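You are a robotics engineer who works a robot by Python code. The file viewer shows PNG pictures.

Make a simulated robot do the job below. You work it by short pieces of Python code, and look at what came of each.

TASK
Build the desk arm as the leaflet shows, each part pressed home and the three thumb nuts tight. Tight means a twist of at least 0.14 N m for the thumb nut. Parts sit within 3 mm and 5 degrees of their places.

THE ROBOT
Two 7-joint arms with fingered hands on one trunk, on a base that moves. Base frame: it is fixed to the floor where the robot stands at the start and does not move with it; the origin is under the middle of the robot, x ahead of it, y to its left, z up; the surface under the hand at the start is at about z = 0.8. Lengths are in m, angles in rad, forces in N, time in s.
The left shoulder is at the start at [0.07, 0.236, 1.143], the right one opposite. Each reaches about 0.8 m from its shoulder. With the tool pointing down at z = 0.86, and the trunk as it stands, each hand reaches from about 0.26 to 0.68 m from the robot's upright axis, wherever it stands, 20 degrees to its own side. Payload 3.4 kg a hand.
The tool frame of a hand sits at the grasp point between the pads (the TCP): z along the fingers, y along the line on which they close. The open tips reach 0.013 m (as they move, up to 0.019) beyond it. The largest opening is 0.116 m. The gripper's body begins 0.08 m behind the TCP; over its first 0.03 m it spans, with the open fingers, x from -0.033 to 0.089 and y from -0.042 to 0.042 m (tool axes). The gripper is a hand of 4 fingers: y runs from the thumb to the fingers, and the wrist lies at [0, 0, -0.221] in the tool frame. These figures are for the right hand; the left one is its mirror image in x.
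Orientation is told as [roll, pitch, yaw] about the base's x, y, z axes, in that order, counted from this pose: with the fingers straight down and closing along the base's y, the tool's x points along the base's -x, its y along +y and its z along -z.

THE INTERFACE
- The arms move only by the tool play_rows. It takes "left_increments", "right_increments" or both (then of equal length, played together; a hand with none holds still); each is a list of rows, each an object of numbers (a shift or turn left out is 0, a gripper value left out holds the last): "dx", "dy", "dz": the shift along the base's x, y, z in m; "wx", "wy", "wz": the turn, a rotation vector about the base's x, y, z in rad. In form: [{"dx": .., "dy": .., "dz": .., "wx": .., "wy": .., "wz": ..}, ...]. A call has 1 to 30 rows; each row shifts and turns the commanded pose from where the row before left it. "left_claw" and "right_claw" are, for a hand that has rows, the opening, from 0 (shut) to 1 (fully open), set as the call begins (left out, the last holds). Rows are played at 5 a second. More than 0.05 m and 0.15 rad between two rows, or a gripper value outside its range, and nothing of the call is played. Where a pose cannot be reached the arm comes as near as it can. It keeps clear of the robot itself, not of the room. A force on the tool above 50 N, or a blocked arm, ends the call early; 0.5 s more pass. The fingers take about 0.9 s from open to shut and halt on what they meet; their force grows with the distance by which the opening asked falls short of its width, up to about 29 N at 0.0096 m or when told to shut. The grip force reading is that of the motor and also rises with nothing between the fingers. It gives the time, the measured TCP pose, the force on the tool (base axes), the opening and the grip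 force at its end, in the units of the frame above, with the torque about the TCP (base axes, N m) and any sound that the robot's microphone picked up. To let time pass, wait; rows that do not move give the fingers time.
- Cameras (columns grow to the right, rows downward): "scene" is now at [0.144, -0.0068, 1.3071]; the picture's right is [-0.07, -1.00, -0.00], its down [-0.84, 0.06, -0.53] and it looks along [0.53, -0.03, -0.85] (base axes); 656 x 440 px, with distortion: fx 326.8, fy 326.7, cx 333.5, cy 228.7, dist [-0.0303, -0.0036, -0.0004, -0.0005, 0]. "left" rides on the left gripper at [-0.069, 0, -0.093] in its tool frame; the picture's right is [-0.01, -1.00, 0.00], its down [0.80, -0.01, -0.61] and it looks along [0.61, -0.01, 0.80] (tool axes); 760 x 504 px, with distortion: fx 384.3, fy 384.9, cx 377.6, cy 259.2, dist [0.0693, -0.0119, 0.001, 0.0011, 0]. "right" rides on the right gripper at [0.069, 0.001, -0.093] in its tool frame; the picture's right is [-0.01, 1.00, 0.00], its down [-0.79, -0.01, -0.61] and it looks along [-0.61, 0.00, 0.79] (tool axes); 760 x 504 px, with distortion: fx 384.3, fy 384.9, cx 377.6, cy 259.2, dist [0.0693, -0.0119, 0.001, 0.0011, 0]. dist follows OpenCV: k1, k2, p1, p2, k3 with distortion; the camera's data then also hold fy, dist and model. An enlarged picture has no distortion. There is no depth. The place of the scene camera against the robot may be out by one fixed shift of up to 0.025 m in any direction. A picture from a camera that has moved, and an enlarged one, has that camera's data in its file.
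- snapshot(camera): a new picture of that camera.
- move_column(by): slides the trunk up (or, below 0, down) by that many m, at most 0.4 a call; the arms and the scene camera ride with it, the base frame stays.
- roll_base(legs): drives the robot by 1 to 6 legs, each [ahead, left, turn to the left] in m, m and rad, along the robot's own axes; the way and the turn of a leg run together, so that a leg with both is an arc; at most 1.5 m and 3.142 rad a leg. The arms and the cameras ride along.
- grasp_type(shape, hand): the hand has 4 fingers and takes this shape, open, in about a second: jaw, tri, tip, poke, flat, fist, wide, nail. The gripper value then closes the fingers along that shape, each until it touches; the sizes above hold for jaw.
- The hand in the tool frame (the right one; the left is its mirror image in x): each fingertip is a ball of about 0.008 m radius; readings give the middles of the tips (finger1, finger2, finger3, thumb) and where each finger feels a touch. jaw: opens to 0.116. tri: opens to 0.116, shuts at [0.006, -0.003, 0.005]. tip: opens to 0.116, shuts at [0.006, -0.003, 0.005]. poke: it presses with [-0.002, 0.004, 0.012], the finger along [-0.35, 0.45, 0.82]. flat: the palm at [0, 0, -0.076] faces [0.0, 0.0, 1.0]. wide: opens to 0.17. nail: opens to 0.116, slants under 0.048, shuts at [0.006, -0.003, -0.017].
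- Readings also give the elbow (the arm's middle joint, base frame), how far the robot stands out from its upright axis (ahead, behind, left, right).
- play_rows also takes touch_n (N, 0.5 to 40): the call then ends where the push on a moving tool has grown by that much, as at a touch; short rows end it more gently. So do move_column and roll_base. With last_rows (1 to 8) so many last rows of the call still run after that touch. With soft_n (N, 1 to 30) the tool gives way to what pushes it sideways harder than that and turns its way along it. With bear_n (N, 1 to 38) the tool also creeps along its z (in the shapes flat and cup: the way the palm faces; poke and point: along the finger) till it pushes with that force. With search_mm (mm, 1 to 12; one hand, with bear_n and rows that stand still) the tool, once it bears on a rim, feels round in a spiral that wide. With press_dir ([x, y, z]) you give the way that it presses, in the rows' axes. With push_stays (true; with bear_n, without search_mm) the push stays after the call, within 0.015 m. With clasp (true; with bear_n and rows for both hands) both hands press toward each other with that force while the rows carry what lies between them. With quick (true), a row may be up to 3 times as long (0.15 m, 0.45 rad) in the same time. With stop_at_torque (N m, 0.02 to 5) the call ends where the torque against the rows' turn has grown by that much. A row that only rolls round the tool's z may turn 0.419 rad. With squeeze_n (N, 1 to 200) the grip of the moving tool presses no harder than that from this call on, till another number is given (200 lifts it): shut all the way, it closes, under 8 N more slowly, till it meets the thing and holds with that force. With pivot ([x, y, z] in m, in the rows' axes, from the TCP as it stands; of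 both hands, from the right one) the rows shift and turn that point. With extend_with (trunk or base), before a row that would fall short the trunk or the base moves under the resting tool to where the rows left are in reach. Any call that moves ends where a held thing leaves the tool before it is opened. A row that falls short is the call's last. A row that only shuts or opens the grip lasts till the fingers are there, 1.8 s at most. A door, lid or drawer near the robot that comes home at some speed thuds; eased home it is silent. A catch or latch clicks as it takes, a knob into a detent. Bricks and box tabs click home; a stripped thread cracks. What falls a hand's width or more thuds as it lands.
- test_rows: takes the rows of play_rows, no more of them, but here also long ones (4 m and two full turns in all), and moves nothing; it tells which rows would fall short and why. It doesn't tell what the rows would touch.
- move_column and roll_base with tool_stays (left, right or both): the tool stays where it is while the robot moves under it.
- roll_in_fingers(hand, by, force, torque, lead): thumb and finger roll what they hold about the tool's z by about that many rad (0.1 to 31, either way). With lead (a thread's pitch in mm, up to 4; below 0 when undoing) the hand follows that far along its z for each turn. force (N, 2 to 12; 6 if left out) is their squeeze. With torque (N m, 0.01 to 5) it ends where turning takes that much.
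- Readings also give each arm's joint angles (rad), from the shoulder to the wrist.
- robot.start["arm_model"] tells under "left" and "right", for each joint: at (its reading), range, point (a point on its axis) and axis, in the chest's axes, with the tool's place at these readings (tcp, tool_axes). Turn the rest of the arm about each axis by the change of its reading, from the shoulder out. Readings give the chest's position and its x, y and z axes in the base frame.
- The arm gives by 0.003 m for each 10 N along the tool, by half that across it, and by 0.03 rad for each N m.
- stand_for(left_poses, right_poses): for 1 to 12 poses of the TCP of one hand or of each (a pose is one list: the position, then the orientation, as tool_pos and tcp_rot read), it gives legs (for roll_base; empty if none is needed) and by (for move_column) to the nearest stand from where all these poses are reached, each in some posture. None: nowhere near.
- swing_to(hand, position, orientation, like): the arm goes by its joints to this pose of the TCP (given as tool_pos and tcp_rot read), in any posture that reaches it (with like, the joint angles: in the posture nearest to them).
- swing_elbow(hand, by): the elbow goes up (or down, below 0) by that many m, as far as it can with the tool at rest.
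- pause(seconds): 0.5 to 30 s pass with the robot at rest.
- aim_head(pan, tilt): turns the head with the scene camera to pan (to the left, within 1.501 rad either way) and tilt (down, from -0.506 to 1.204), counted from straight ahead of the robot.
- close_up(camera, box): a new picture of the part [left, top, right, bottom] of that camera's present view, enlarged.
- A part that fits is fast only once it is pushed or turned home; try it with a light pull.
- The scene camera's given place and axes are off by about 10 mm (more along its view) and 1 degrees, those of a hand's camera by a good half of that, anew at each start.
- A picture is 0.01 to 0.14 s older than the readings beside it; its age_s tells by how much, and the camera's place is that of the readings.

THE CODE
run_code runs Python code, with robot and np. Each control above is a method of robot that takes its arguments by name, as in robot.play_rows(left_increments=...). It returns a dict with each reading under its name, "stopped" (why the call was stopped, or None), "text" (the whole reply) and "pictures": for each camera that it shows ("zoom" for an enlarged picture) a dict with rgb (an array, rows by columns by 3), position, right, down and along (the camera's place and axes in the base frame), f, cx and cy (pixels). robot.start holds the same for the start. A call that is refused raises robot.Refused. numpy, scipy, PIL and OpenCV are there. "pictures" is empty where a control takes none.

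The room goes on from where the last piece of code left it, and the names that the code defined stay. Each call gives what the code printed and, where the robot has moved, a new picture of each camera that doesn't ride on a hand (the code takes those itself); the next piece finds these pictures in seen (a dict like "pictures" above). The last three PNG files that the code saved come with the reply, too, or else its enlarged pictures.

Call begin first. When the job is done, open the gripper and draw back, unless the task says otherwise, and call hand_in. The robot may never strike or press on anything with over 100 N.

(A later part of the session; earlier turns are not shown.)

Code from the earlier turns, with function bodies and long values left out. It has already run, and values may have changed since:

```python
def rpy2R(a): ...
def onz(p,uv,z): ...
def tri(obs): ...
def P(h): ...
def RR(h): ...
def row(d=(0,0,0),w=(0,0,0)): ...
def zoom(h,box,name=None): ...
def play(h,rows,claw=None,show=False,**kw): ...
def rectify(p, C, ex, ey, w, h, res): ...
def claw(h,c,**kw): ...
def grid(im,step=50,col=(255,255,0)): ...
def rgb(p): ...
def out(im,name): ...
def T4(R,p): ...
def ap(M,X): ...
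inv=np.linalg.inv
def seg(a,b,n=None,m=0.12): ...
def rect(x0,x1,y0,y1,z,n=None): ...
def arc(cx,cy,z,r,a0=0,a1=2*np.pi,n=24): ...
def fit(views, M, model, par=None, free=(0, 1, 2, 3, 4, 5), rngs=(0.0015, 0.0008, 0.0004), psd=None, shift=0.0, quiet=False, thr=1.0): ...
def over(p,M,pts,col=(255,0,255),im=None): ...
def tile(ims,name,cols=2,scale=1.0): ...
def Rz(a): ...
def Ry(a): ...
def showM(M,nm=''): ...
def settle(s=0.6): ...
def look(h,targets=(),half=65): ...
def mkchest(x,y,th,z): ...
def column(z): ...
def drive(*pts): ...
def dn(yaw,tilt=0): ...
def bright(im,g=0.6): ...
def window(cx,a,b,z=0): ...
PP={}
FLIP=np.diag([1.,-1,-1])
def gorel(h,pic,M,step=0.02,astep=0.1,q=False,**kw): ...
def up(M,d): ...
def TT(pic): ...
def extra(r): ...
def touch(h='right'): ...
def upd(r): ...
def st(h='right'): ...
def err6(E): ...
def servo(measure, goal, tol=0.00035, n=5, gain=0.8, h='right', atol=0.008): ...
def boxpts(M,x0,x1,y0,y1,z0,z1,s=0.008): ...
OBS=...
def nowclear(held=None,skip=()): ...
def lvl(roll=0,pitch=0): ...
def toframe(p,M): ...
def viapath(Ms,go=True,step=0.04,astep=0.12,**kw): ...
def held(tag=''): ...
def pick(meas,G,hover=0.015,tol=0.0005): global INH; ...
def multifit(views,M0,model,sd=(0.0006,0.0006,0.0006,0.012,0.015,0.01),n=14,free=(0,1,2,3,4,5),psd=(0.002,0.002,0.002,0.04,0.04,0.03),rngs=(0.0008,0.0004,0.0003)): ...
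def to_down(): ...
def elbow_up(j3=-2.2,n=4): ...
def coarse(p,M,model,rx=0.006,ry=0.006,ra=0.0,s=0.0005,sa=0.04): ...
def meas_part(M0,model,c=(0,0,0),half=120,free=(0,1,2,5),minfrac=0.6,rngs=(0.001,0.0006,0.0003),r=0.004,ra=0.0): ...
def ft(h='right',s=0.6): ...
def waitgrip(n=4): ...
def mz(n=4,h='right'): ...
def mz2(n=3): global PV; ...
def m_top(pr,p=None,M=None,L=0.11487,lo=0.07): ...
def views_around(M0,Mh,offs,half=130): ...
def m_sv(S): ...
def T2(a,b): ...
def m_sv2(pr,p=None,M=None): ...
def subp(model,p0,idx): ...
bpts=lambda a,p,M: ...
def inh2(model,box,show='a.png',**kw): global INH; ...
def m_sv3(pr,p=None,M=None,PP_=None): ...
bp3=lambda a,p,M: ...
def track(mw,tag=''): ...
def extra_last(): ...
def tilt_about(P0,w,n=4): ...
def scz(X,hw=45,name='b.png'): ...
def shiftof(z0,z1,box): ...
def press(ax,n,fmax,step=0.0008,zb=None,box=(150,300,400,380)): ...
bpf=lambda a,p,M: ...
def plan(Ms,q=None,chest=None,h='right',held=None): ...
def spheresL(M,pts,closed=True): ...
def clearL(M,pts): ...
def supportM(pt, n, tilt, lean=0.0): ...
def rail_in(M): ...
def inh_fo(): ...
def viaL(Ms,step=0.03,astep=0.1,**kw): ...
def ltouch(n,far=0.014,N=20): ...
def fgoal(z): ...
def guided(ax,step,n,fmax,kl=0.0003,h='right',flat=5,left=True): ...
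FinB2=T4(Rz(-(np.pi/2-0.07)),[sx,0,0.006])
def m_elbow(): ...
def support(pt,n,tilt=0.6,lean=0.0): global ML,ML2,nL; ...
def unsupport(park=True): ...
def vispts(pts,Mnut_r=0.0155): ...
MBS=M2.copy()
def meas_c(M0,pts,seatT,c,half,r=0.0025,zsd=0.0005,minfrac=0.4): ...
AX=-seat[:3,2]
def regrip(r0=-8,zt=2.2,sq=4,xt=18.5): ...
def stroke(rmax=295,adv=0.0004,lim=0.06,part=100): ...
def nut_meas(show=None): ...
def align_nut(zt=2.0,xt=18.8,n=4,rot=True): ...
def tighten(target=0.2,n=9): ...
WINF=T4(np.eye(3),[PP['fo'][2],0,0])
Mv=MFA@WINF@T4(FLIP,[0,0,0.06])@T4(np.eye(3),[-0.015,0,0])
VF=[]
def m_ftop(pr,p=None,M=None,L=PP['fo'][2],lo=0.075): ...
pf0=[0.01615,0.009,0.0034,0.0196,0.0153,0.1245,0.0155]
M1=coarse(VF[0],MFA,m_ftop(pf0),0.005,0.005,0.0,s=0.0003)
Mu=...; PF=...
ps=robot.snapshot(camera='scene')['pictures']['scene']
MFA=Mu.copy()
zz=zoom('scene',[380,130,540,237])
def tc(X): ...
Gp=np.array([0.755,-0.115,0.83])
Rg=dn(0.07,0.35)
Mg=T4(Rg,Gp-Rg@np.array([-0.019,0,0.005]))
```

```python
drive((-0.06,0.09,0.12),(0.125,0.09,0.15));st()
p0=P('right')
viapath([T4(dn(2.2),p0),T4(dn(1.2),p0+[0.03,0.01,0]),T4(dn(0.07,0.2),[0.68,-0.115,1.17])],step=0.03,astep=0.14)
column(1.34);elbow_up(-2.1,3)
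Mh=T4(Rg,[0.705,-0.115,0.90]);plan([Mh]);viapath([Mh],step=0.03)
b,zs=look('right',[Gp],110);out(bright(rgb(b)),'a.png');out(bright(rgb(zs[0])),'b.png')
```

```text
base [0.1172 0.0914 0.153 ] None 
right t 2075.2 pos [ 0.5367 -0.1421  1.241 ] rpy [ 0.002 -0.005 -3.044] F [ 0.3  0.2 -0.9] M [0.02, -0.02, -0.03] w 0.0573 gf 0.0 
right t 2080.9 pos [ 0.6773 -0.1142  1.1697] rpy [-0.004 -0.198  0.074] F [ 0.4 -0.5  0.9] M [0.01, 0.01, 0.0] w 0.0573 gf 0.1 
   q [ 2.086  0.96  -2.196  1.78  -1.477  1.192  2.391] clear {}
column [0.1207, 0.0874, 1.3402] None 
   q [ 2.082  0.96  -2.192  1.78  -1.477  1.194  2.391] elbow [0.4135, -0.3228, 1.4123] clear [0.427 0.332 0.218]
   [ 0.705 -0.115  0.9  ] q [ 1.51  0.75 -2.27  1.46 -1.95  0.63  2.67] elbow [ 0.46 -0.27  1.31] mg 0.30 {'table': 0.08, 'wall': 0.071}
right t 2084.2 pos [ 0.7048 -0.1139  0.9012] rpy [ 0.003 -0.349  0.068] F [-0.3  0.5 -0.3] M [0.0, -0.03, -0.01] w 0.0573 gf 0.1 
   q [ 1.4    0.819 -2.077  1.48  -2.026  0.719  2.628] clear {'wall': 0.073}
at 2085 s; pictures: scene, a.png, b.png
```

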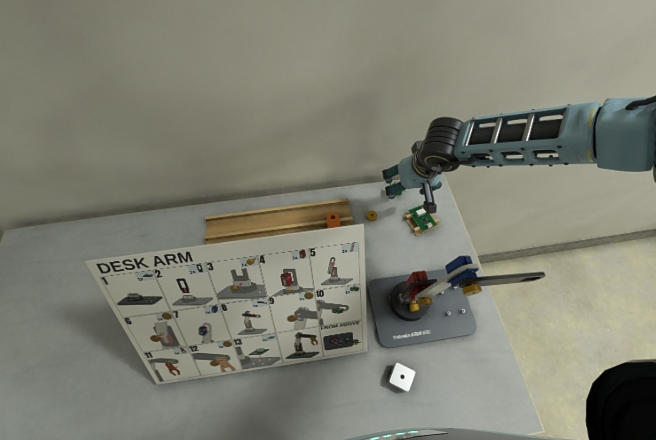

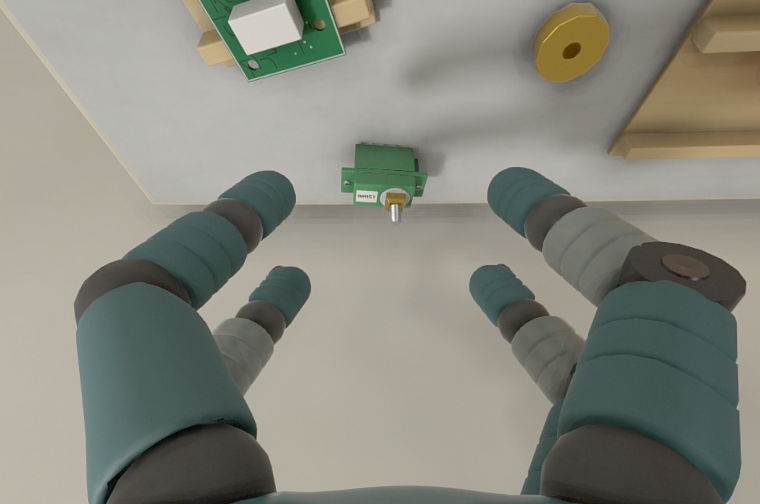

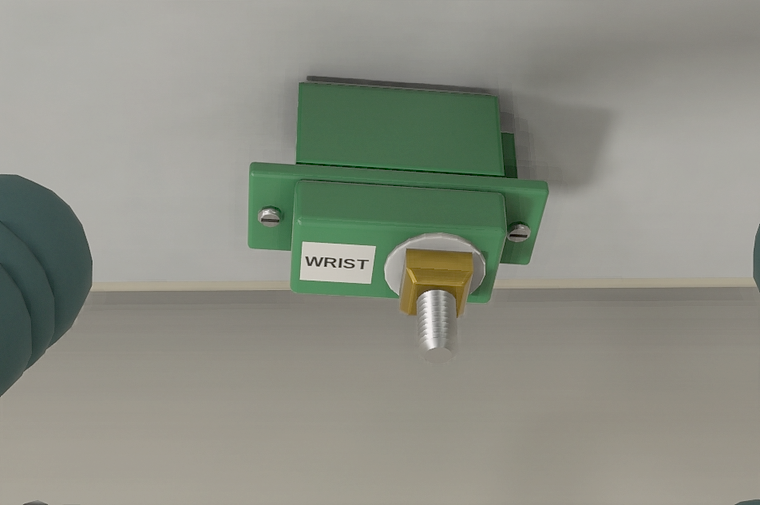

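```python
claw('right',0.8)
VG=[zs[0]]
for M in[T4(Rg,[0.705,-0.075,0.90]),T4(dn(0.07,0.1),[0.725,-0.125,0.90])]:
    viapath([M],step=0.02);b,zs=look('right',[Gp],110);VG.append(zs[0])
tile([bright(rgb(v),0.8) for v in VG[1:]],'a.png',2)
print([tc(onz(VG[0],np.array(uv,float),0.8)) for uv in[(150,290),(650,285)]])
print([(onz(VG[0],np.array(uv,float),0.8)).round(4) for uv in[(307,77),(497,90)]])
```

```text
right t 2086.8 pos [ 0.7062 -0.0756  0.8983] rpy [ 0.002 -0.348  0.068] F [ 0.  -0.4  0.3] M [0.0, -0.02, -0.03] w 0.0914 gf 0.0 
   q [ 1.375  0.724 -2.046  1.45  -2.056  0.763  2.704] clear {'table': 0.08, 'wall': 0.069}
right t 2088.7 pos [ 0.7255 -0.1258  0.8991] rpy [ 0.001 -0.101  0.07 ] F [ 0.1  0.2 -0.1] M [0.0, 0.02, 0.01] w 0.0914 gf 0.1 
   q [ 1.335  0.658 -1.944  1.077 -1.553  0.935  2.119] clear {'wall': 0.043}
[array([ 0.618, -0.2  ,  0.8  ]), array([ 0.619, -0.104,  0.8  ])]
[array([ 0.7475, -0.127 ,  0.8   ]), array([ 0.7485, -0.0961,  0.8   ])]
at 2089 s; pictures: scene, a.png
```

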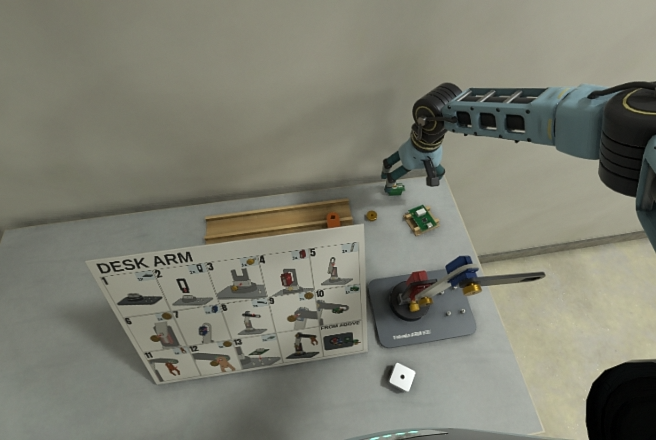

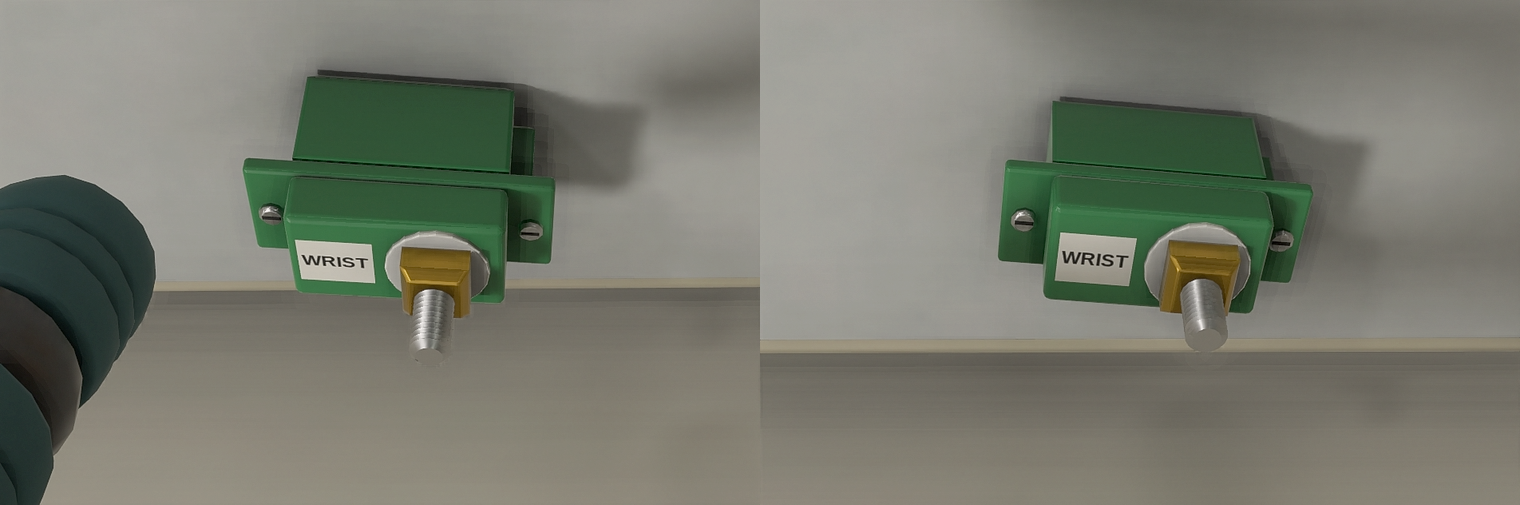

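```python
def T3(*uv,V=None):
    r=tri([(v,np.array(u,float)) for v,u in zip(V or VG,uv)]);return np.array(r[0] if isinstance(r,tuple) else r)
Lb=np.array([T3(a,b_,c) for a,b_,c in zip([(302,242),(376,246),(372,285),(299,280)],[(296,240),(374,244),(375,283),(300,279)],[(299,233),(376,238),(370,287),(294,281)])])
Fl=np.array([T3(a,b_,c) for a,b_,c in zip([(250,165),(548,183),(531,264),(247,248)],[(243,161),(555,180),(550,262),(258,246)],[(246,162),(553,186),(533,282),(239,260)])])
Stp=T3((437,356),(429,356),(446,342))
ex=(Fl[1]-Fl[0]+Fl[2]-Fl[3]);yawg=np.arctan2(ex[1],ex[0]);c=Fl.mean(0);MG=T4(Rz(yawg),[c[0],c[1],Lb[:,2].mean()]);showM(MG)
print((ap(inv(MG),Lb)*1000).round(1));print((ap(inv(MG),Fl)*1000).round(1));print((ap(inv(MG),Stp)*1000).round(1))
print((ap(inv(MG),T3((299,83),(308,77),(293,102)))*1000).round(1),(ap(inv(MG),T3((498,97),(513,90),(495,118)))*1000).round(1))
print((ap(inv(MG),T3((514,135),(534,128),(510,159)))*1000).round(1))
print((ap(inv(MG),T3((290,292),(298,292),(283,297)))*1000).round(1),(ap(inv(MG),T3((492,302),(504,302),(492,312)))*1000).round(1))
```

```text
[ 0.7567 -0.1123  0.8308] euler [0.     0.     1.5409]
[[-14.7   3.5  -0.4]
 [ -3.4   3.4  -0.6]
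 [ -3.5  -4.3   0.6]
 [-14.8  -4.4   0.4]]
[[-23.1   8.2 -11. ]
 [ 23.1   7.9 -11.5]
 [ 23.1  -7.9  -9. ]
 [-23.2  -8.2  -9.3]]
[ 6.  -1.1 16.6]
[-16.1   7.9 -30.6] [ 16.1   8.6 -29.7]
[ 19.6   2.4 -28. ]
[-16.   -8.6  -0.8] [16.1 -8.3 -0.7]
at 2089 s; pictures: none, as the robot has not moved
```

```python
viapath([T4(dn(0.07,0.0),[0.70,-0.125,0.96])],step=0.025)
b,zs=look('right',[[0.69,-0.13,0.81]],190)
C=np.array([0.69,-0.125,0.815])
r_=rectify(b,C,np.array([0,-1.,0]),np.array([-1.,0,0]),0.26,0.2,0.00025)
im=r_ if isinstance(r_,np.ndarray) else r_[0]
print(im.shape); out(grid(bright(im,0.8),80),'a.png'); out(bright(rgb(b)),'b.png')
```

```text
right t 2091.1 pos [ 0.6983 -0.126   0.9592] rpy [-0.001 -0.003  0.071] F [-0.3  0.  -0.3] M [0.0, 0.0, -0.02] w 0.0914 gf 0.0 
   q [ 1.468  0.768 -1.93   1.281 -1.522  1.131  2.166] clear {'wall': 0.05}
(800, 1040, 3)
at 2092 s; pictures: scene, a.png, b.png
```

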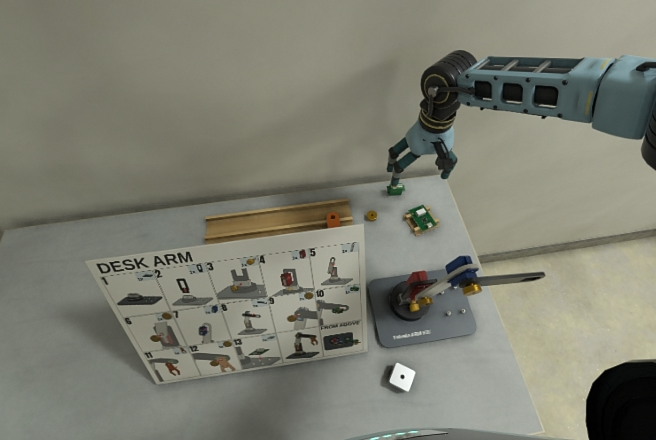

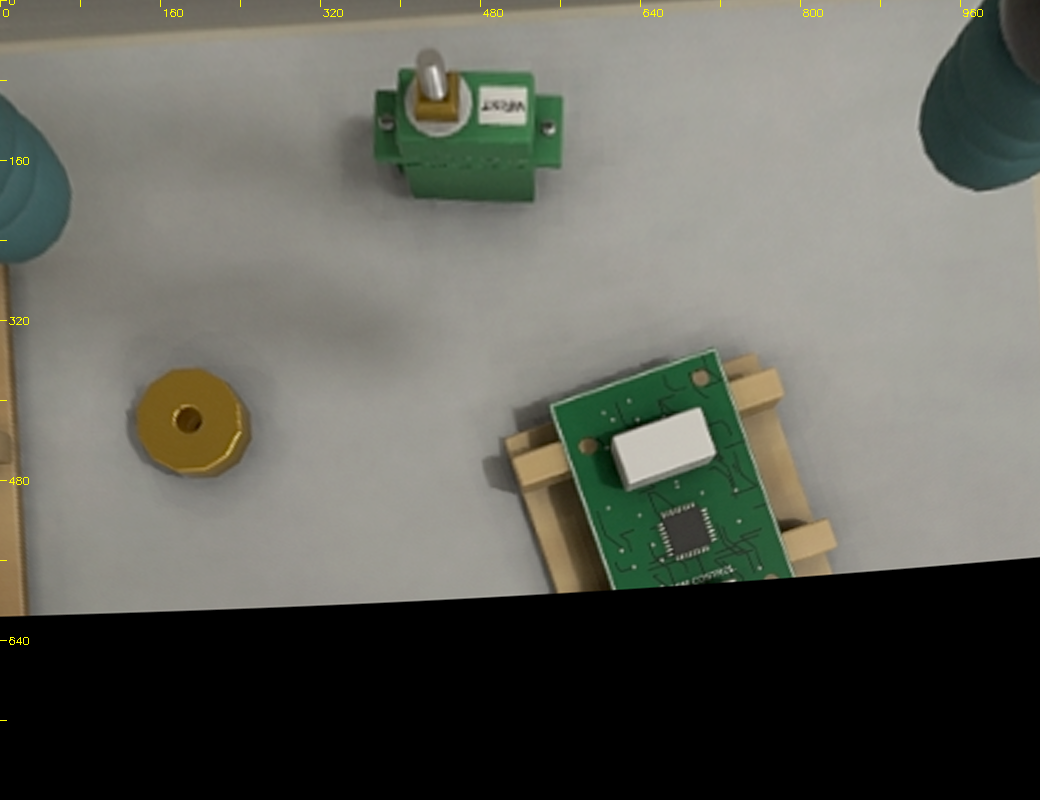

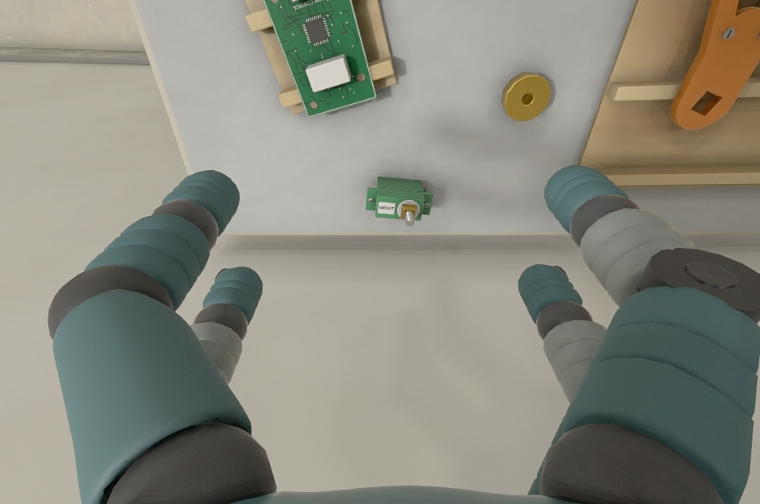

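```python
def m_gside(pr,p,M):
    o=[rect(-0.0147,-0.0035,-0.004,0.004,0,5),seg((-0.016,-0.0083,-0.0005),(0.0,-0.0083,-0.0005),6)]
    for g in(1,-1): o+=[seg((g*0.023,-0.008,-0.0105),(g*0.023,0.008,-0.0105),6),seg((g*0.017,-0.0083,-0.010),(g*0.023,-0.0083,-0.010),3),seg((g*0.017,0.0083,-0.0118),(g*0.023,0.0083,-0.0118),3),seg((g*0.016,0.0084,-0.014),(g*0.016,0.0084,-0.029),6)]
    o+=[seg((-0.016,0.0084,-0.0295),(0.016,0.0084,-0.0295),10)]
    return np.vstack(o)
GS=m_gside(0,0,0)
MG0=MG.copy();MG0[2,3]=0.8315
MG1,_=fit(VG,MG0,m_gside,free=(0,1,2,5),rngs=(0.001,0.0006,0.0004),psd=[0.002,0.002,0.002,1,1,0.02],shift=0.0006);showM(MG1)
tile([bright(over(v,Mi,GS)) for v,Mi in zip(VG,fit.Ms)][1:],'a.png',2)
Rt=Rz(yawg-np.pi/2)@Ry(-0.1)@rpy2R([0,0,0])
pc=ap(MG1,[0,0,-0.0105])
Mg=T4(Rt,pc-Rt@np.array([-0.019,0,0.0045]));Gg=inv(MG1)@Mg
claw('right',0.5);plan([up(Mg,0.04),Mg])
viapath([up(Mg,0.045)],step=0.02)
mg=meas_part(MG1,GS,c=(0,0,-0.01),half=120,r=0.002,minfrac=0.4);b,M=mg();showM(M);mg.show('b.png')
```

```text
fit n 207 of 216 med mm 0.112 d [-0.0002  0.0018  0.0011 -0.0026] par mm []
 [ 0.7549 -0.1125  0.8326] euler [0.     0.     1.5383]
   [ 0.736 -0.112  0.865] q [ 1.22  0.49 -1.91  0.8  -1.51  0.91  2.12] elbow [ 0.47 -0.2   1.25] mg 0.66 {'table': 0.049, 'wall': 0.029}
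   [ 0.736 -0.112  0.825] q [ 1.1   0.34 -1.86  0.5  -1.45  0.88  1.95] elbow [ 0.46 -0.17  1.21] mg 0.47 {'table': 0.009, 'wall': 0.029}
right t 2094.7 pos [ 0.7362 -0.1122  0.8713] rpy [-0.005 -0.092 -0.025] F [-0.1  1.2  0.2] M [-0.02, 0.01, 0.0] w 0.0574 gf 0.1 
   q [ 1.244  0.517 -1.906  0.857 -1.527  0.93   2.142] clear {'table': 0.057, 'wall': 0.031}
   good 60 of 72
 [ 0.7558 -0.1132  0.8319] euler [0.     0.     1.5496]
at 2095 s; pictures: scene, a.png, b.png
```

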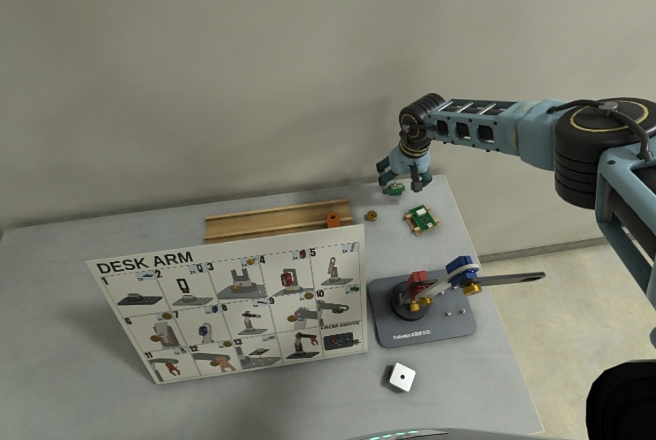

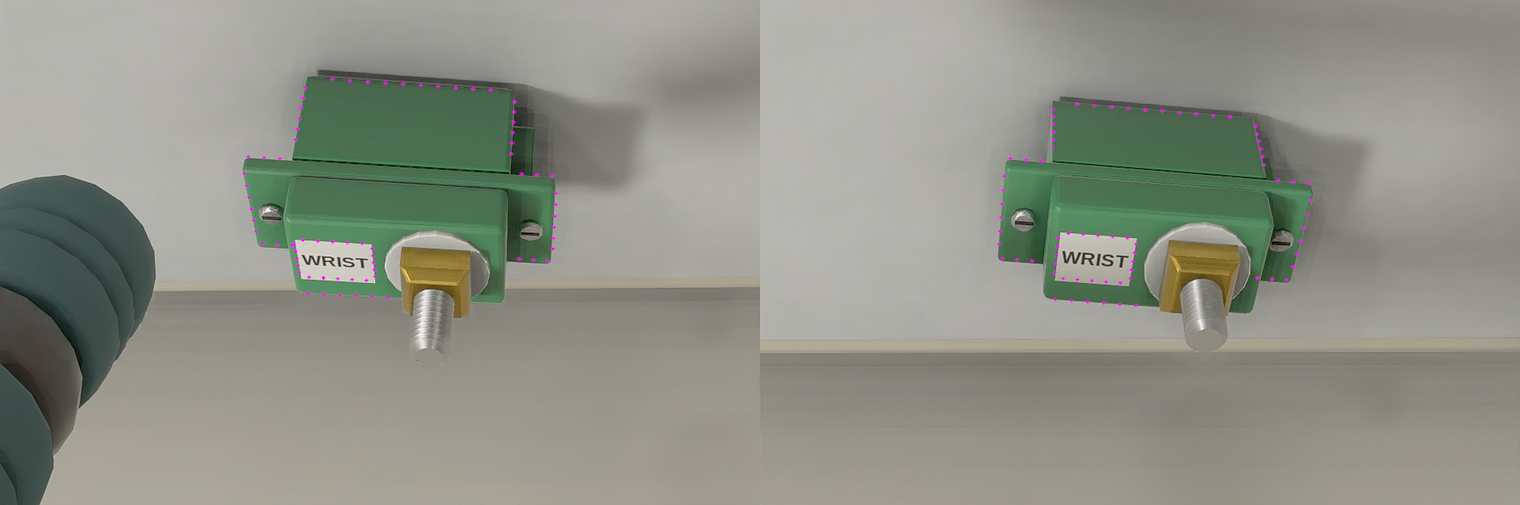

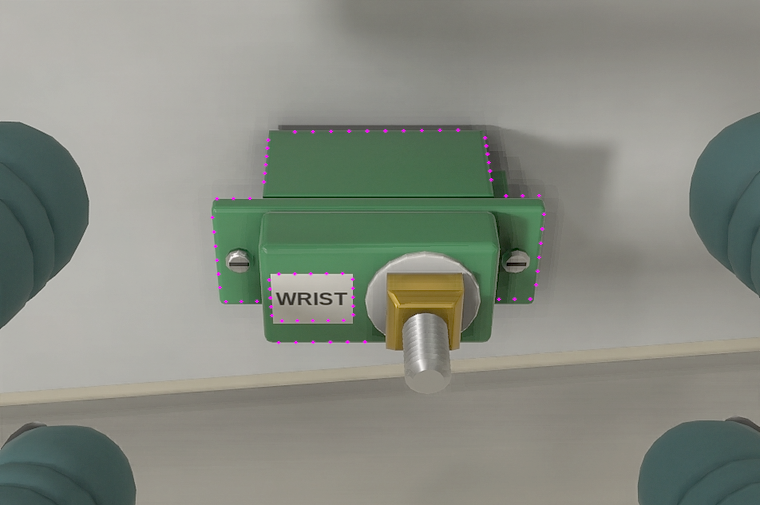

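```python
r=upd(robot.move_column(by=-0.04,tool_stays='right'));print(extra(r));nowclear()
INH=inv(Gg);b,M=mg();gorel('right',b,up(M@Gg,0.02),step=0.008,touch_n=4,q=True)
b,M=servo(mg,np.eye(4),tol=0.0006,n=3,atol=0.02);nowclear();mg.show('b.png')
claw('right',0.0,squeeze_n=6);waitgrip(6);st();touch()
play('right',[row((0,0,0.002))]*3);held();touch()
p=inh2(GS,[240,170,540,370],'a.png',psd=(0.002,0.002,0.001,0.1,0.05,0.05))
```

```text
q [ 1.365  0.593 -1.965  1.018 -1.515  0.969  2.21 ] clear {'table': 0.057, 'wall': 0.03}
   good 62 of 72
   good 61 of 72
   err mm/deg [-0.13 -0.23 20.11 -0.24 -0.32 -0.27] F [1.  0.1 0.4]
   good 54 of 72
   err mm/deg [ 0.42  0.92  0.15  0.02  0.12 -0.47] F [-0.3  0.3 -0.4]
   good 52 of 72
   err mm/deg [-0.64 -0.16 -0.38  0.07  0.02  0.67] F [-0.2  0.2  0.4]
   good 53 of 72
   err mm/deg [-0.14 -0.33 -0.03  0.16  0.09 -0.77] F [-0.3 -0.4  0.4]
   q [ 1.239  0.49  -1.943  0.817 -1.487  0.902  2.124] clear {'table': 0.009, 'wall': 0.03}
right t 2109.5 pos [ 0.7366 -0.1126  0.8235] rpy [-0.002 -0.097 -0.027] F [-0.8  0.1 -0.7] M [0.0, 0.0, -0.01] w 0.0114 gf 5.9 
   touch [None, [-0.0195, 0.0226, 0.0046], [-0.0198, -0.0228, 0.0055], None]
   touch [None, [-0.0189, 0.0229, 0.0045], [-0.0186, -0.0235, 0.0049], None]
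   score 43.7 [ 0.18  0.52  0.57 -1.4   0.05 -0.07]
   score 42.9 [ 0.2  -0.44 -0.25  1.24  0.04 -0.06]
   score 42.1 [ 0.2  -0.43 -0.22  1.42  0.06 -0.12]
   in tool [-19.59   0.18  -6.56   3.45   3.35  90.17] t 2110.6
at 2111 s; pictures: scene, b.png, a.png
```

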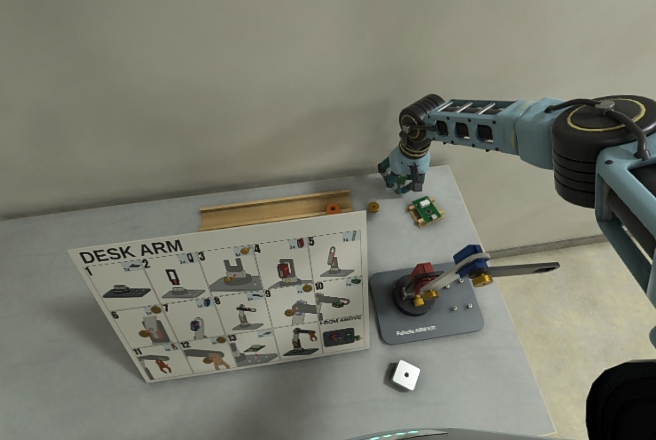

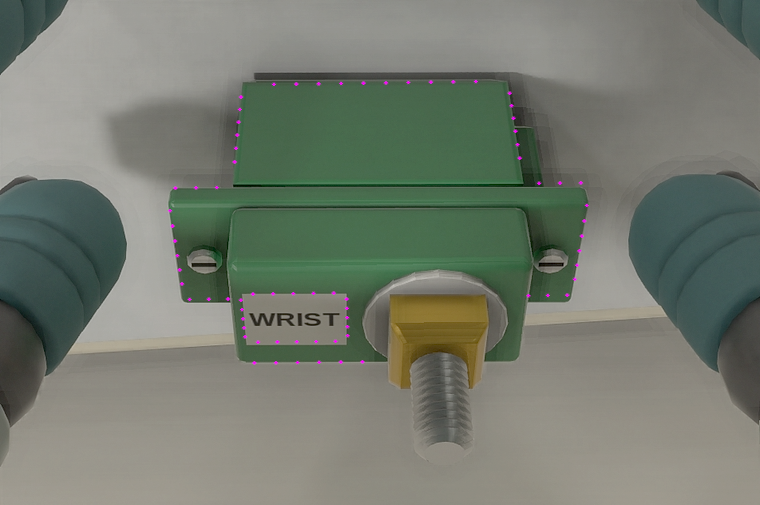

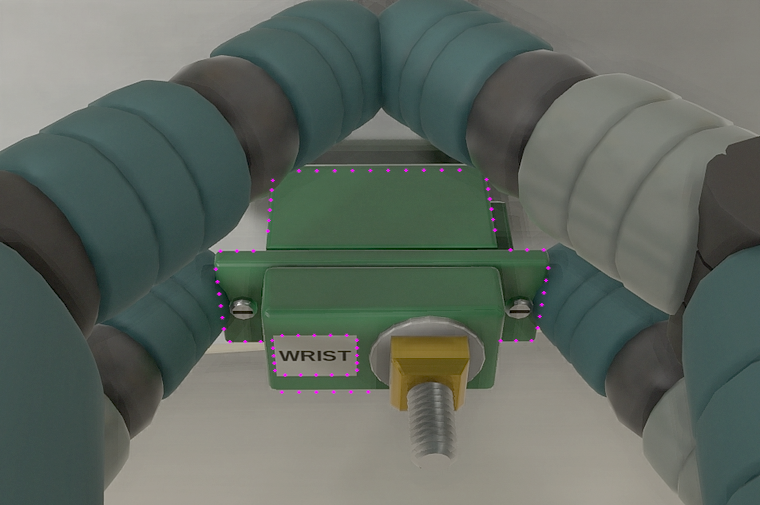

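```python
HOLD=True
p0=P('right');d=np.array([0.637,-0.066,0])-np.array([0.7555,-0.1127,0])
plan([T4(RR('right'),p0+d+[0,0,0.02]),T4(RR('right'),p0+d-[0,0,0.006])])
play('right',[row((0,0,0.008))]*3+[row(d/8)]*8+[row((0,0,-0.008))]*3);held();nowclear()
play('right',[row((0,0,-0.001))]*12,touch_n=1.5);st()
HOLD=False;claw('right',0.5);play('right',[row((0,0,0.01))]*5)
mg.M=T4(np.eye(3),d)@mg.M;b,M=mg();showM(M);mg.show();MG2=M.copy()
```

```text
[ 0.618 -0.066  0.85 ] q [ 1.49  0.69 -2.22  1.59 -1.79  0.84  2.78] elbow [ 0.47 -0.26  1.27] mg 0.22 {'leaf': 0.055, 'br': 0.025, 'up': 0.072, 'bl': 0.075, 'table': 0.034}
   [ 0.618 -0.066  0.824] q [ 1.43  0.65 -2.22  1.52 -1.8   0.79  2.78] elbow [ 0.47 -0.25  1.25] mg 0.22 {'leaf': 0.057, 'br': 0.023, 'base': 0.071, 'up': 0.071, 'bl': 0.063, 'table': 0.008}
   q [ 1.349  0.716 -2.08   1.555 -1.887  0.883  2.772] clear {'leaf': 0.053, 'br': 0.019, 'base': 0.075, 'up': 0.067, 'bl': 0.058, 'table': 0.015}
  > stopped in row 10 (right hand): the force on the tool changed by as much as was asked; the commanded pose now lies on the row's line, as far along as the tool got
right t 2118.3 pos [ 0.6169 -0.0645  0.8235] rpy [-0.002 -0.097 -0.027] F [0.2 0.  0.7] M [0.0, 0.02, 0.02] w 0.0114 gf 5.8 STOP stopped in row 10 (right hand): the force on the tool changed by as much as was asked; the commanded pose now lies on the row's line, as far along as the tool got
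   good 61 of 72
 [ 0.6356 -0.0667  0.8325] euler [0.   0.   1.54]
at 2121 s; pictures: scene, a.png
```

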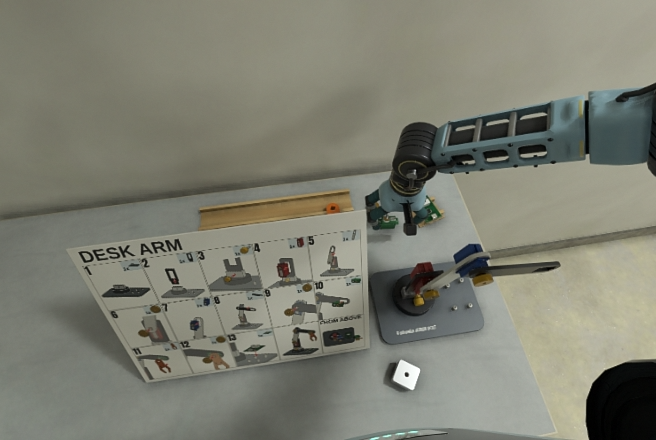

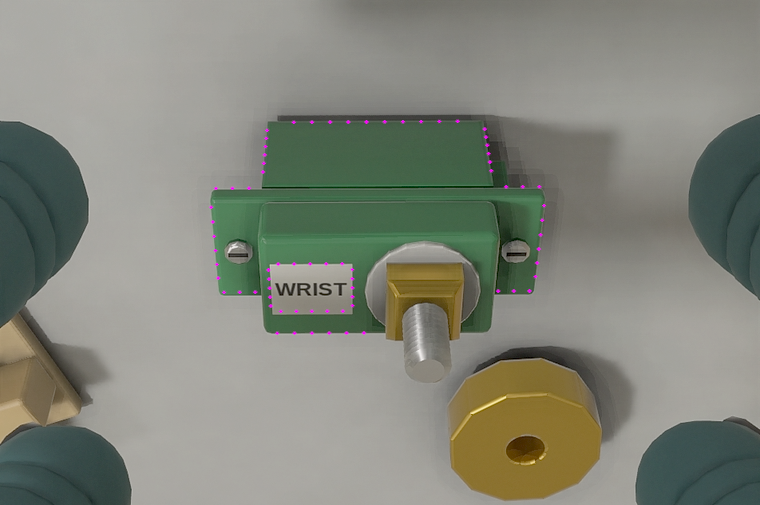

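```python
MG2[2,3]=0.8322
pz=np.array([0.640,-0.067,0.90])
viapath([T4(dn(0.0),pz+[0.01,0,0.01]),T4(dn(1.5),pz+[0.01,0,0.01])],step=0.02,astep=0.14)
Mh=up(MG2@T4(FLIP,[0,0,0]),0.06)
viapath([T4(dn(3.0),pz+[0.01,0,0.01]),Mh],step=0.02,astep=0.14)
claw('right',0.7)
VG2=views_around(MG2,Mh,[((0,0.03,0),(0,0,0)),((0,-0.045,0),(0,0,0)),((0.04,0,-0.003),(0,0,0)),((0,0,-0.012),(0,0,0))],half=110)
PG0=np.array([15.7,8.4,22.4,-9.5,-9.1,5.65,4.25,19.3,-28.5,3,6.0,17])/1000
gp3=lambda a,p,M:m_sv3(0,p,M,PG0)
M1=coarse(VG2[3],MG2,gp3,0.003,0.003,0.03,sa=0.01)
md,x0,full=subp(lambda pr,p,M:m_sv3(0,p,M,pr),PG0,[1,2,4,6,7,8,10,11])
Mg_,x=fit(VG2,M1,md,par=x0,free=(0,1,2,5),rngs=(0.0008,0.0005,0.0003),psd=[0.001,0.002,0.0005,1,1,0.03],shift=0.0006);PG=full(x);print(PG*1000,err6(inv(MG2)@Mg_))
tile([bright(over(v,Mi,m_sv3(0,v,Mi,PG)),0.8) for v,Mi in zip(VG2,fit.Ms)],'a.png',2)
```

```text
right t 2124.7 pos [ 0.6499 -0.0658  0.9133] rpy [ 0.005 -0.002  1.498] F [ 0.  -0.5 -0.5] M [0.0, 0.0, 0.0] w 0.0578 gf 0.0 
   q [ 1.52   0.742 -2.007  1.513 -1.578  1.098  1.004] clear {}
right t 2130.0 pos [ 0.6355 -0.0666  0.8899] rpy [-0.004 -0.008 -1.603] F [-0.7  0.6  0.5] M [0.03, -0.02, 0.01] w 0.0578 gf 0.0 
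   q [ 1.47   0.742 -2.014  1.531 -1.637  1.063 -2.135] clear {'br': 0.076, 'table': 0.077}
right t 2131.8 pos [ 0.6063 -0.0651  0.8917] rpy [ 0.005  0.007 -1.604] F [-0.4  0.2  0.7] M [0.07, -0.01, 0.02] w 0.0815 gf 0.1 
   q [ 1.506  0.805 -2.063  1.689 -1.698  1.033 -2.026] clear {'leaf': 0.07, 'br': 0.048, 'table': 0.079}
right t 2133.6 pos [ 0.6789 -0.0692  0.8904] rpy [-0.004 -0.005 -1.599] F [0.4 0.9 0. ] M [0.02, 0.0, -0.03] w 0.0815 gf 0.1 
   q [ 1.447  0.649 -1.983  1.304 -1.541  1.077 -2.297] clear {'table': 0.079, 'wall': 0.058}
right t 2135.4 pos [ 0.6358 -0.0267  0.893 ] rpy [-0.004  0.002 -1.607] F [ 0.6 -0.4  0.4] M [0.0, -0.02, 0.0] w 0.0815 gf 0.1 
   q [ 1.466  0.637 -2.002  1.491 -1.621  1.072 -2.072] clear {'leaf': 0.078, 'table': 0.08}
right t 2137.2 pos [ 0.6386 -0.0664  0.8803] rpy [ 0.003  0.003 -1.599] F [-1.1  0.  -0.3] M [0.01, -0.01, 0.01] w 0.0815 gf 0.0 
   q [ 1.464  0.721 -2.042  1.499 -1.623  1.021 -2.15 ] clear {'table': 0.067}
fit n 382 of 400 med mm 0.039 d [ 0.0002  0.0003 -0.0001 -0.0004] par mm [  8.3322  21.9971  -9.3572   4.2531  19.247  -26.4396   5.9756  17.5173]
[ 15.7      8.3322  21.9971  -9.5     -9.3572   5.65     4.2531  19.247  -26.4396   3.       5.9756  17.5173] [ 0.21  0.27 -0.12  0.    0.   -0.02]
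at 2138 s; pictures: scene, a.png
```

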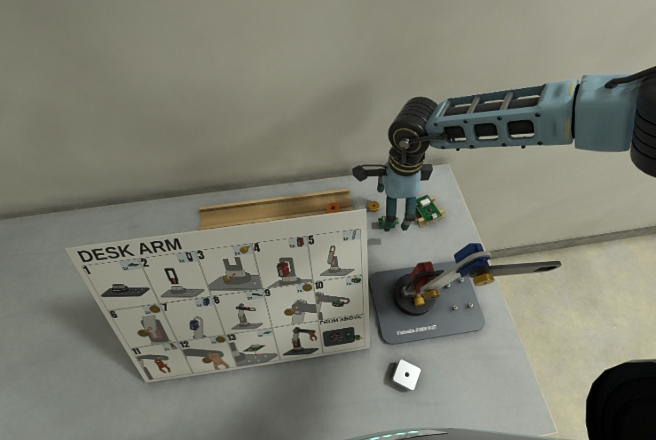

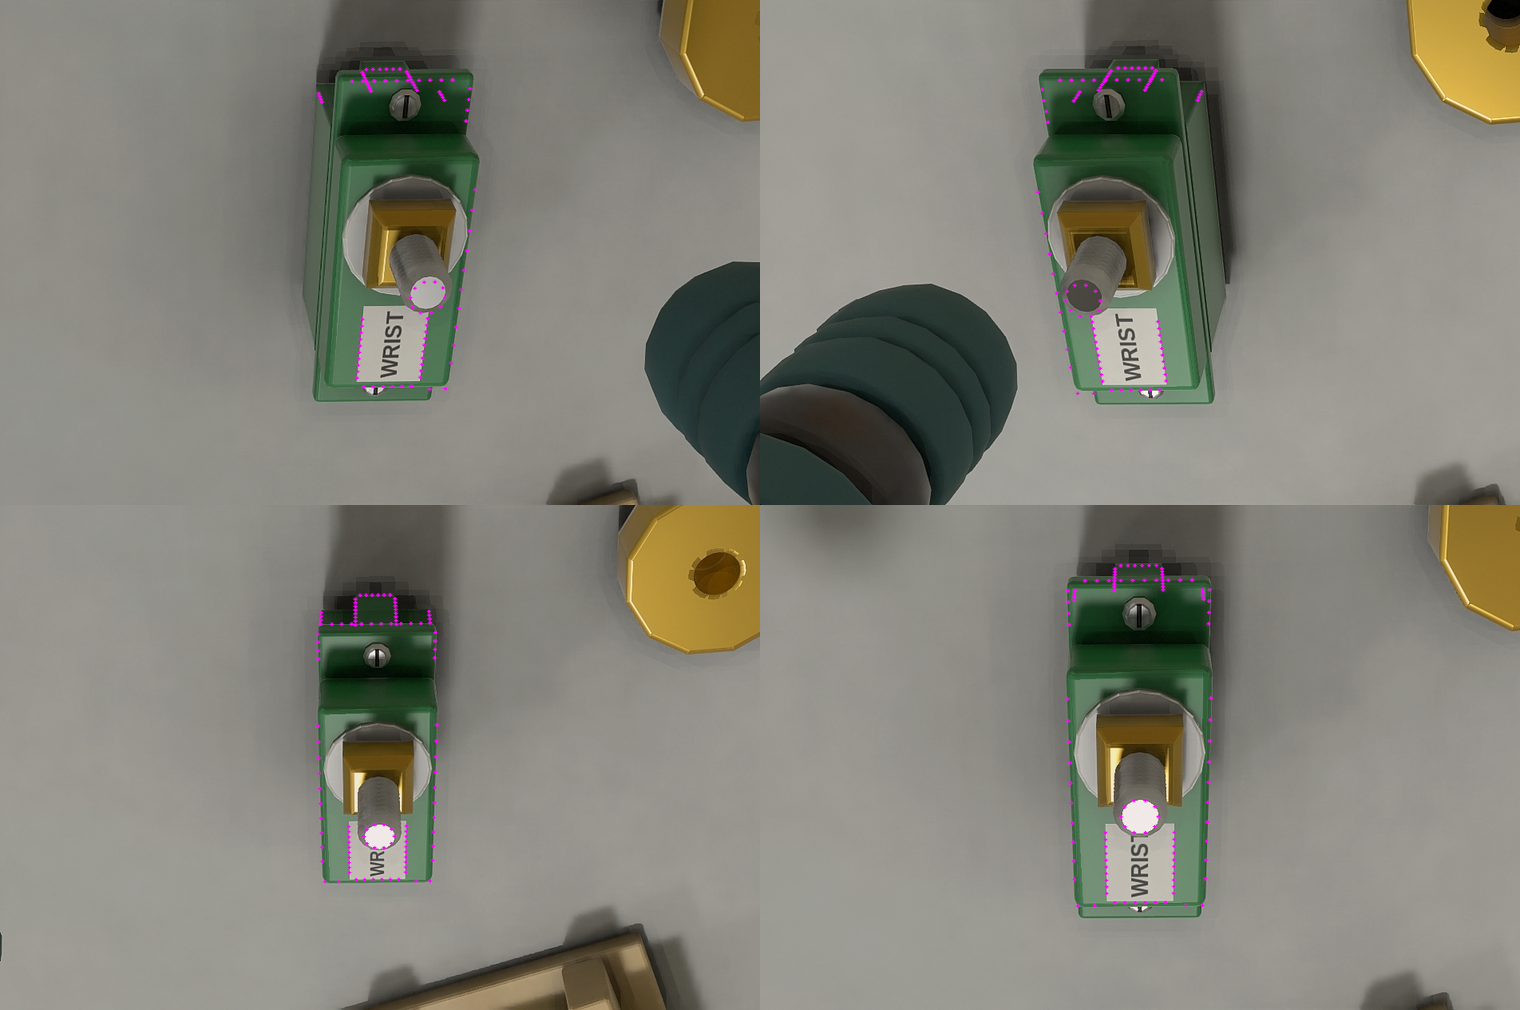

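```python
PG0=np.array([15.65,8.33,22.6,-9.5,-9.2,5.65,4.25,19.3,-27.5,3,5.9,17.1])/1000
def m_g(pr,p,M):
    q=m_sv3(0,p,M,pr);a,b,fa,fz,lx,la,lb,rx,rz,rb,sx,sz=pr
    c=ap(inv(M),p['position']);keep=np.ones(len(q),bool)
    q=q[:-24] if c[0]/c[2]<0.55 else q
    return np.vstack([q,seg((-fa,-b,fz-0.0004),(-fa,b,fz-0.0004),0+6)]) if c[0]/c[2]<0.55 else q
gp3=lambda a,p,M:m_g(PG0,p,M)
VLg=[]
for v in VG2:
    Mi=multifit([v],coarse(v,MG2,gp3,0.003,0.003,0,s=0.00025),gp3,free=(0,1,2,5),n=4,sd=(0.0002,0.0002,0.0003,0,0,0.003),psd=(0.002,0.002,0.0004,1,1,0.01),rngs=(0.0004,0.0003));VLg.append(toframe(v,Mi));print(err6(inv(MG2)@Mi))
md,x0,full=subp(m_g,PG0,[0,1,2,4,6,7,10])
_,x=fit(VLg,np.eye(4),md,par=x0,free=(5,),rngs=(0.0005,0.0004,0.0003),psd=[1,1,1,1,1,0.0001]);PG=full(x);print(PG*1000)
tile([bright(over(v,np.eye(4),m_g(PG,v,np.eye(4))),0.7) for v in VLg],'a.png',2)
```

```text
score 67.9 [-0.23 -0.06 -0.23  0.    0.   -0.23]
   score 67.9 [-0.25 -0.07 -0.28  0.    0.   -0.23]
   score 63.4 [-0.12  0.02  0.16  0.    0.   -0.22]
[ 1.27 -0.31 -0.23  0.    0.   -0.23]
   score 65.9 [-0.15 -0.06 -0.25  0.    0.   -0.3 ]
   score 65.8 [-0.15 -0.05 -0.26  0.    0.   -0.31]
   score 65.8 [-0.18 -0.03 -0.34  0.    0.   -0.28]
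[ 1.1   0.19 -0.25  0.    0.   -0.3 ]
   score 104.4 [ 0.53  0.    1.14  0.    0.   -0.05]
   score 104.3 [ 0.5   0.    1.09  0.    0.   -0.05]
   score 104.3 [ 0.51  0.    1.11  0.    0.   -0.05]
[ 1.28  0.75  1.14  0.    0.   -0.05]
   score 84.7 [ 0.14  0.08  0.44  0.    0.   -0.01]
   score 84.4 [ 0.15  0.08  0.49  0.    0.   -0.  ]
   score 84.4 [0.15 0.08 0.48 0.   0.   0.  ]
[ 0.39  0.08  0.44  0.    0.   -0.01]
fit n 346 of 346 med mm 0.026 d [0.] par mm [15.6209  8.3508 22.6131 -9.1277  4.2414 19.3114  5.8388]
[ 15.6209   8.3508  22.6131  -9.5     -9.1277   5.65     4.2414  19.3114 -27.5      3.       5.8388  17.1   ]
at 2138 s; pictures: a.png
```

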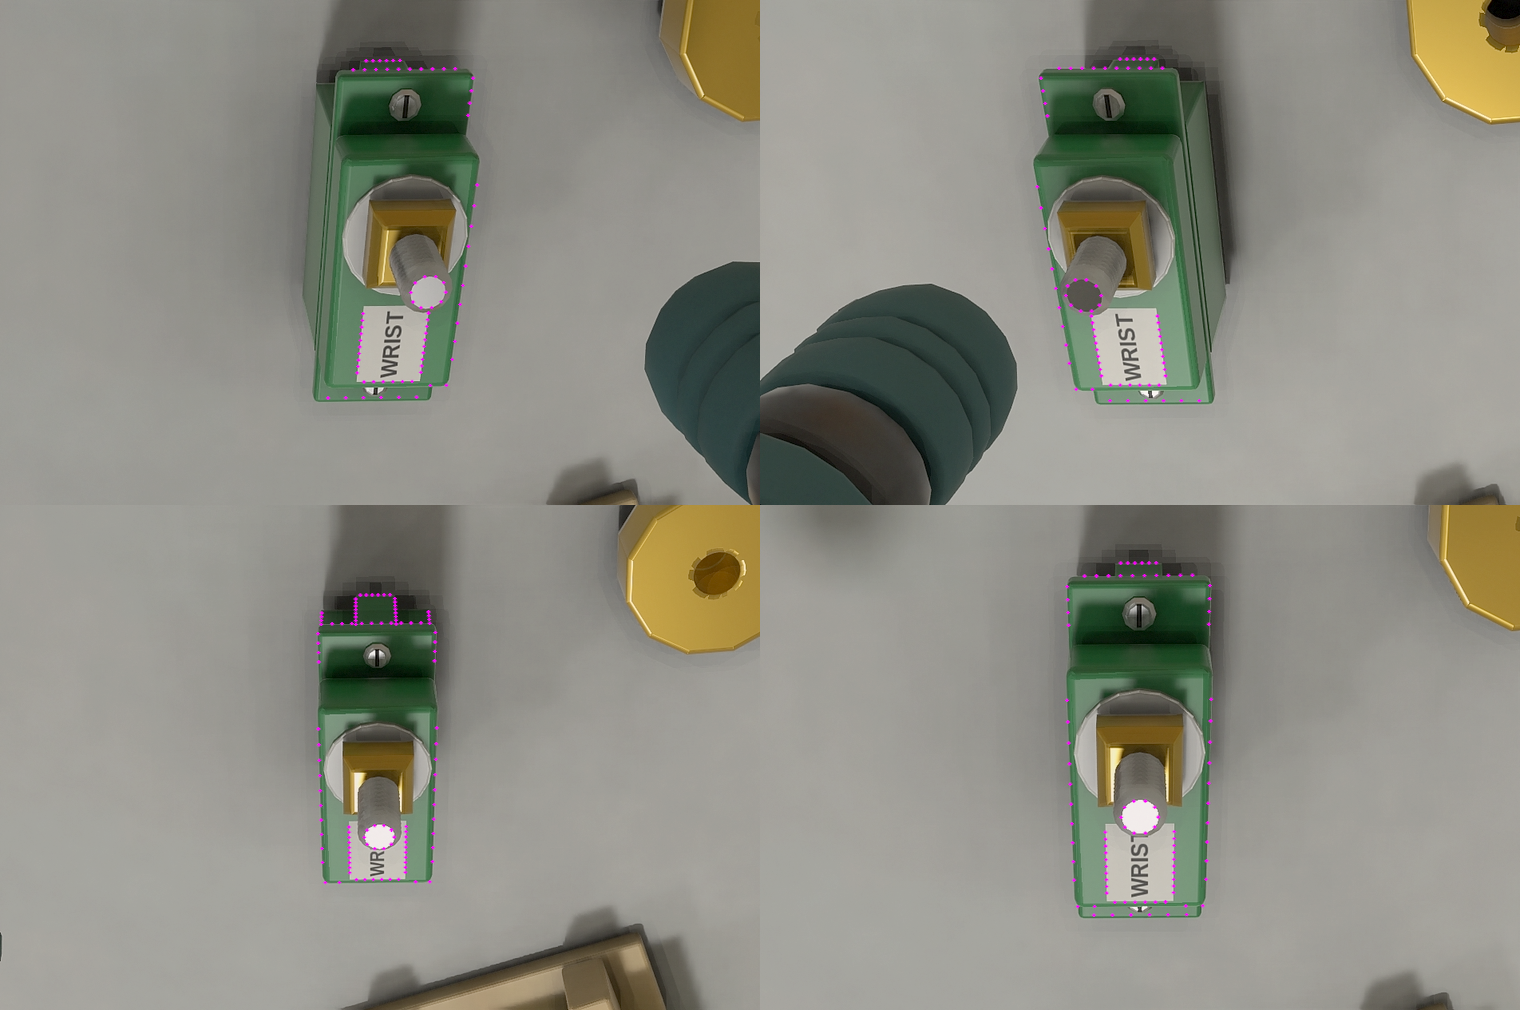

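```python
gpts=lambda a,p,M:m_g(PG,p,M)
gpo=lambda a,p,M:m_sv2(PG,p,M)
MG3=MG2@T4(np.eye(3),[0.0009,0.0001,0.0001]);claw('right',0.33)
mg=meas_part(MG3,gpo,c=(0,0,-0.006),half=125,r=0.002,minfrac=0.5)
b,M=pick(mg,T4(FLIP,[0,0,-0.0048]),hover=0.025,tol=0.0004)
INH=inv(TT(b))@M;showM(INH@T4(FLIP,[0,0,0]),'before')
claw('right',0.0,squeeze_n=10);waitgrip();settle(0.6);st();touch()
gph=lambda a,p,M:m_sv3(0,p,M,PG)
def inh_g(show='a.png'): return inh2(gph,[230,120,530,320],show,sd=(0.0003,0.0003,0.0003,0.008,0.008,0.005),psd=(0.002,0.002,0.0005,0.04,0.03,0.03),rngs=(0.0006,0.0003,0.0002))
inh_g(None);HOLD=True
play('right',[row((0,0,0.004))]*3);held();inh_g(None)
for i in range(2):
    play('right',[row((0.005,0,0.008))]*3+[row((0.005,0,0),(0,0,0.08))]*2+[row((-0.005,0,0),(0,0,-0.08))]*2+[row((-0.005,0,-0.008))]*3);held();inh_g()
touch()
```

```text
good 84 of 84
   good 82 of 84
   err mm/deg [-0.27  0.79 24.98 -0.12 -0.1   0.19] F [-0.2  0.1  0.7]
   good 84 of 84
   err mm/deg [ 0.29  0.37  0.1   0.07  0.04 -0.3 ] F [-0.3  0.6 -0.5]
   q [ 1.344  0.642 -2.053  1.365 -1.646  0.932 -2.162] clear {'br': 0.079, 'base': 0.077, 'bl': 0.079, 'table': 0.014}
before [-0.0003  0.0004 -0.0047] euler [-0.0011  0.0007 -0.0052]
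right t 2146.9 pos [ 0.636  -0.0653  0.8282] rpy [-0.002  0.    -1.609] F [-1.   0.  -0.9] M [0.01, 0.01, 0.02] w 0.0124 gf 9.8 
   touch [[0.0194, 0.0099, 0.0052], [-0.0195, 0.0102, 0.0044], [-0.0185, -0.0071, 0.0041], [0.0187, -0.0067, 0.0043]]
   score 58.4 [ 0.03 -0.15  0.71 -0.87  0.2  -0.4 ]
   score 57.7 [ 0.05 -0.23  0.75 -0.04  0.18 -1.05]
   score 57.4 [ 0.06 -0.23  0.74 -0.04  0.24 -1.05]
   in tool [-0.25  0.52 -5.41 -0.93 -0.16  0.1 ] t 2146.9
   score 83.1 [ 0.04 -0.75  0.07  1.69  0.21  0.31]
   score 83.1 [ 0.04 -0.75  0.07  1.68  0.2   0.31]
   score 83.1 [ 0.04 -0.75  0.07  1.68  0.2   0.32]
   in tool [-0.21  1.27 -5.5   0.75 -0.37 -0.2 ] t 2148.1
   score 83.1 [-0.02  0.01 -0.04 -0.1   0.04 -0.03]
   score 82.9 [-0.02  0.01 -0.04 -0.07  0.04 -0.02]
   score 82.9 [-0.01  0.01 -0.03 -0.07  0.03 -0.02]
   in tool [-0.23  1.26 -5.46  0.65 -0.41 -0.17] t 2150.6
   score 81.8 [ 0.01  0.01  0.   -0.08  0.    0.01]
   score 81.6 [ 0.01  0.   -0.   -0.09  0.01 -0.01]
   score 81.6 [ 0.01  0.   -0.01 -0.09  0.01 -0.01]
   in tool [-0.22  1.26 -5.46  0.57 -0.41 -0.19] t 2153.0
   touch [[0.0192, 0.0108, 0.0051], [-0.0199, 0.0102, 0.0046], [-0.0195, -0.0069, 0.0037], [0.018, -0.0074, 0.0036]]
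at 2153 s; pictures: scene, a.png
```

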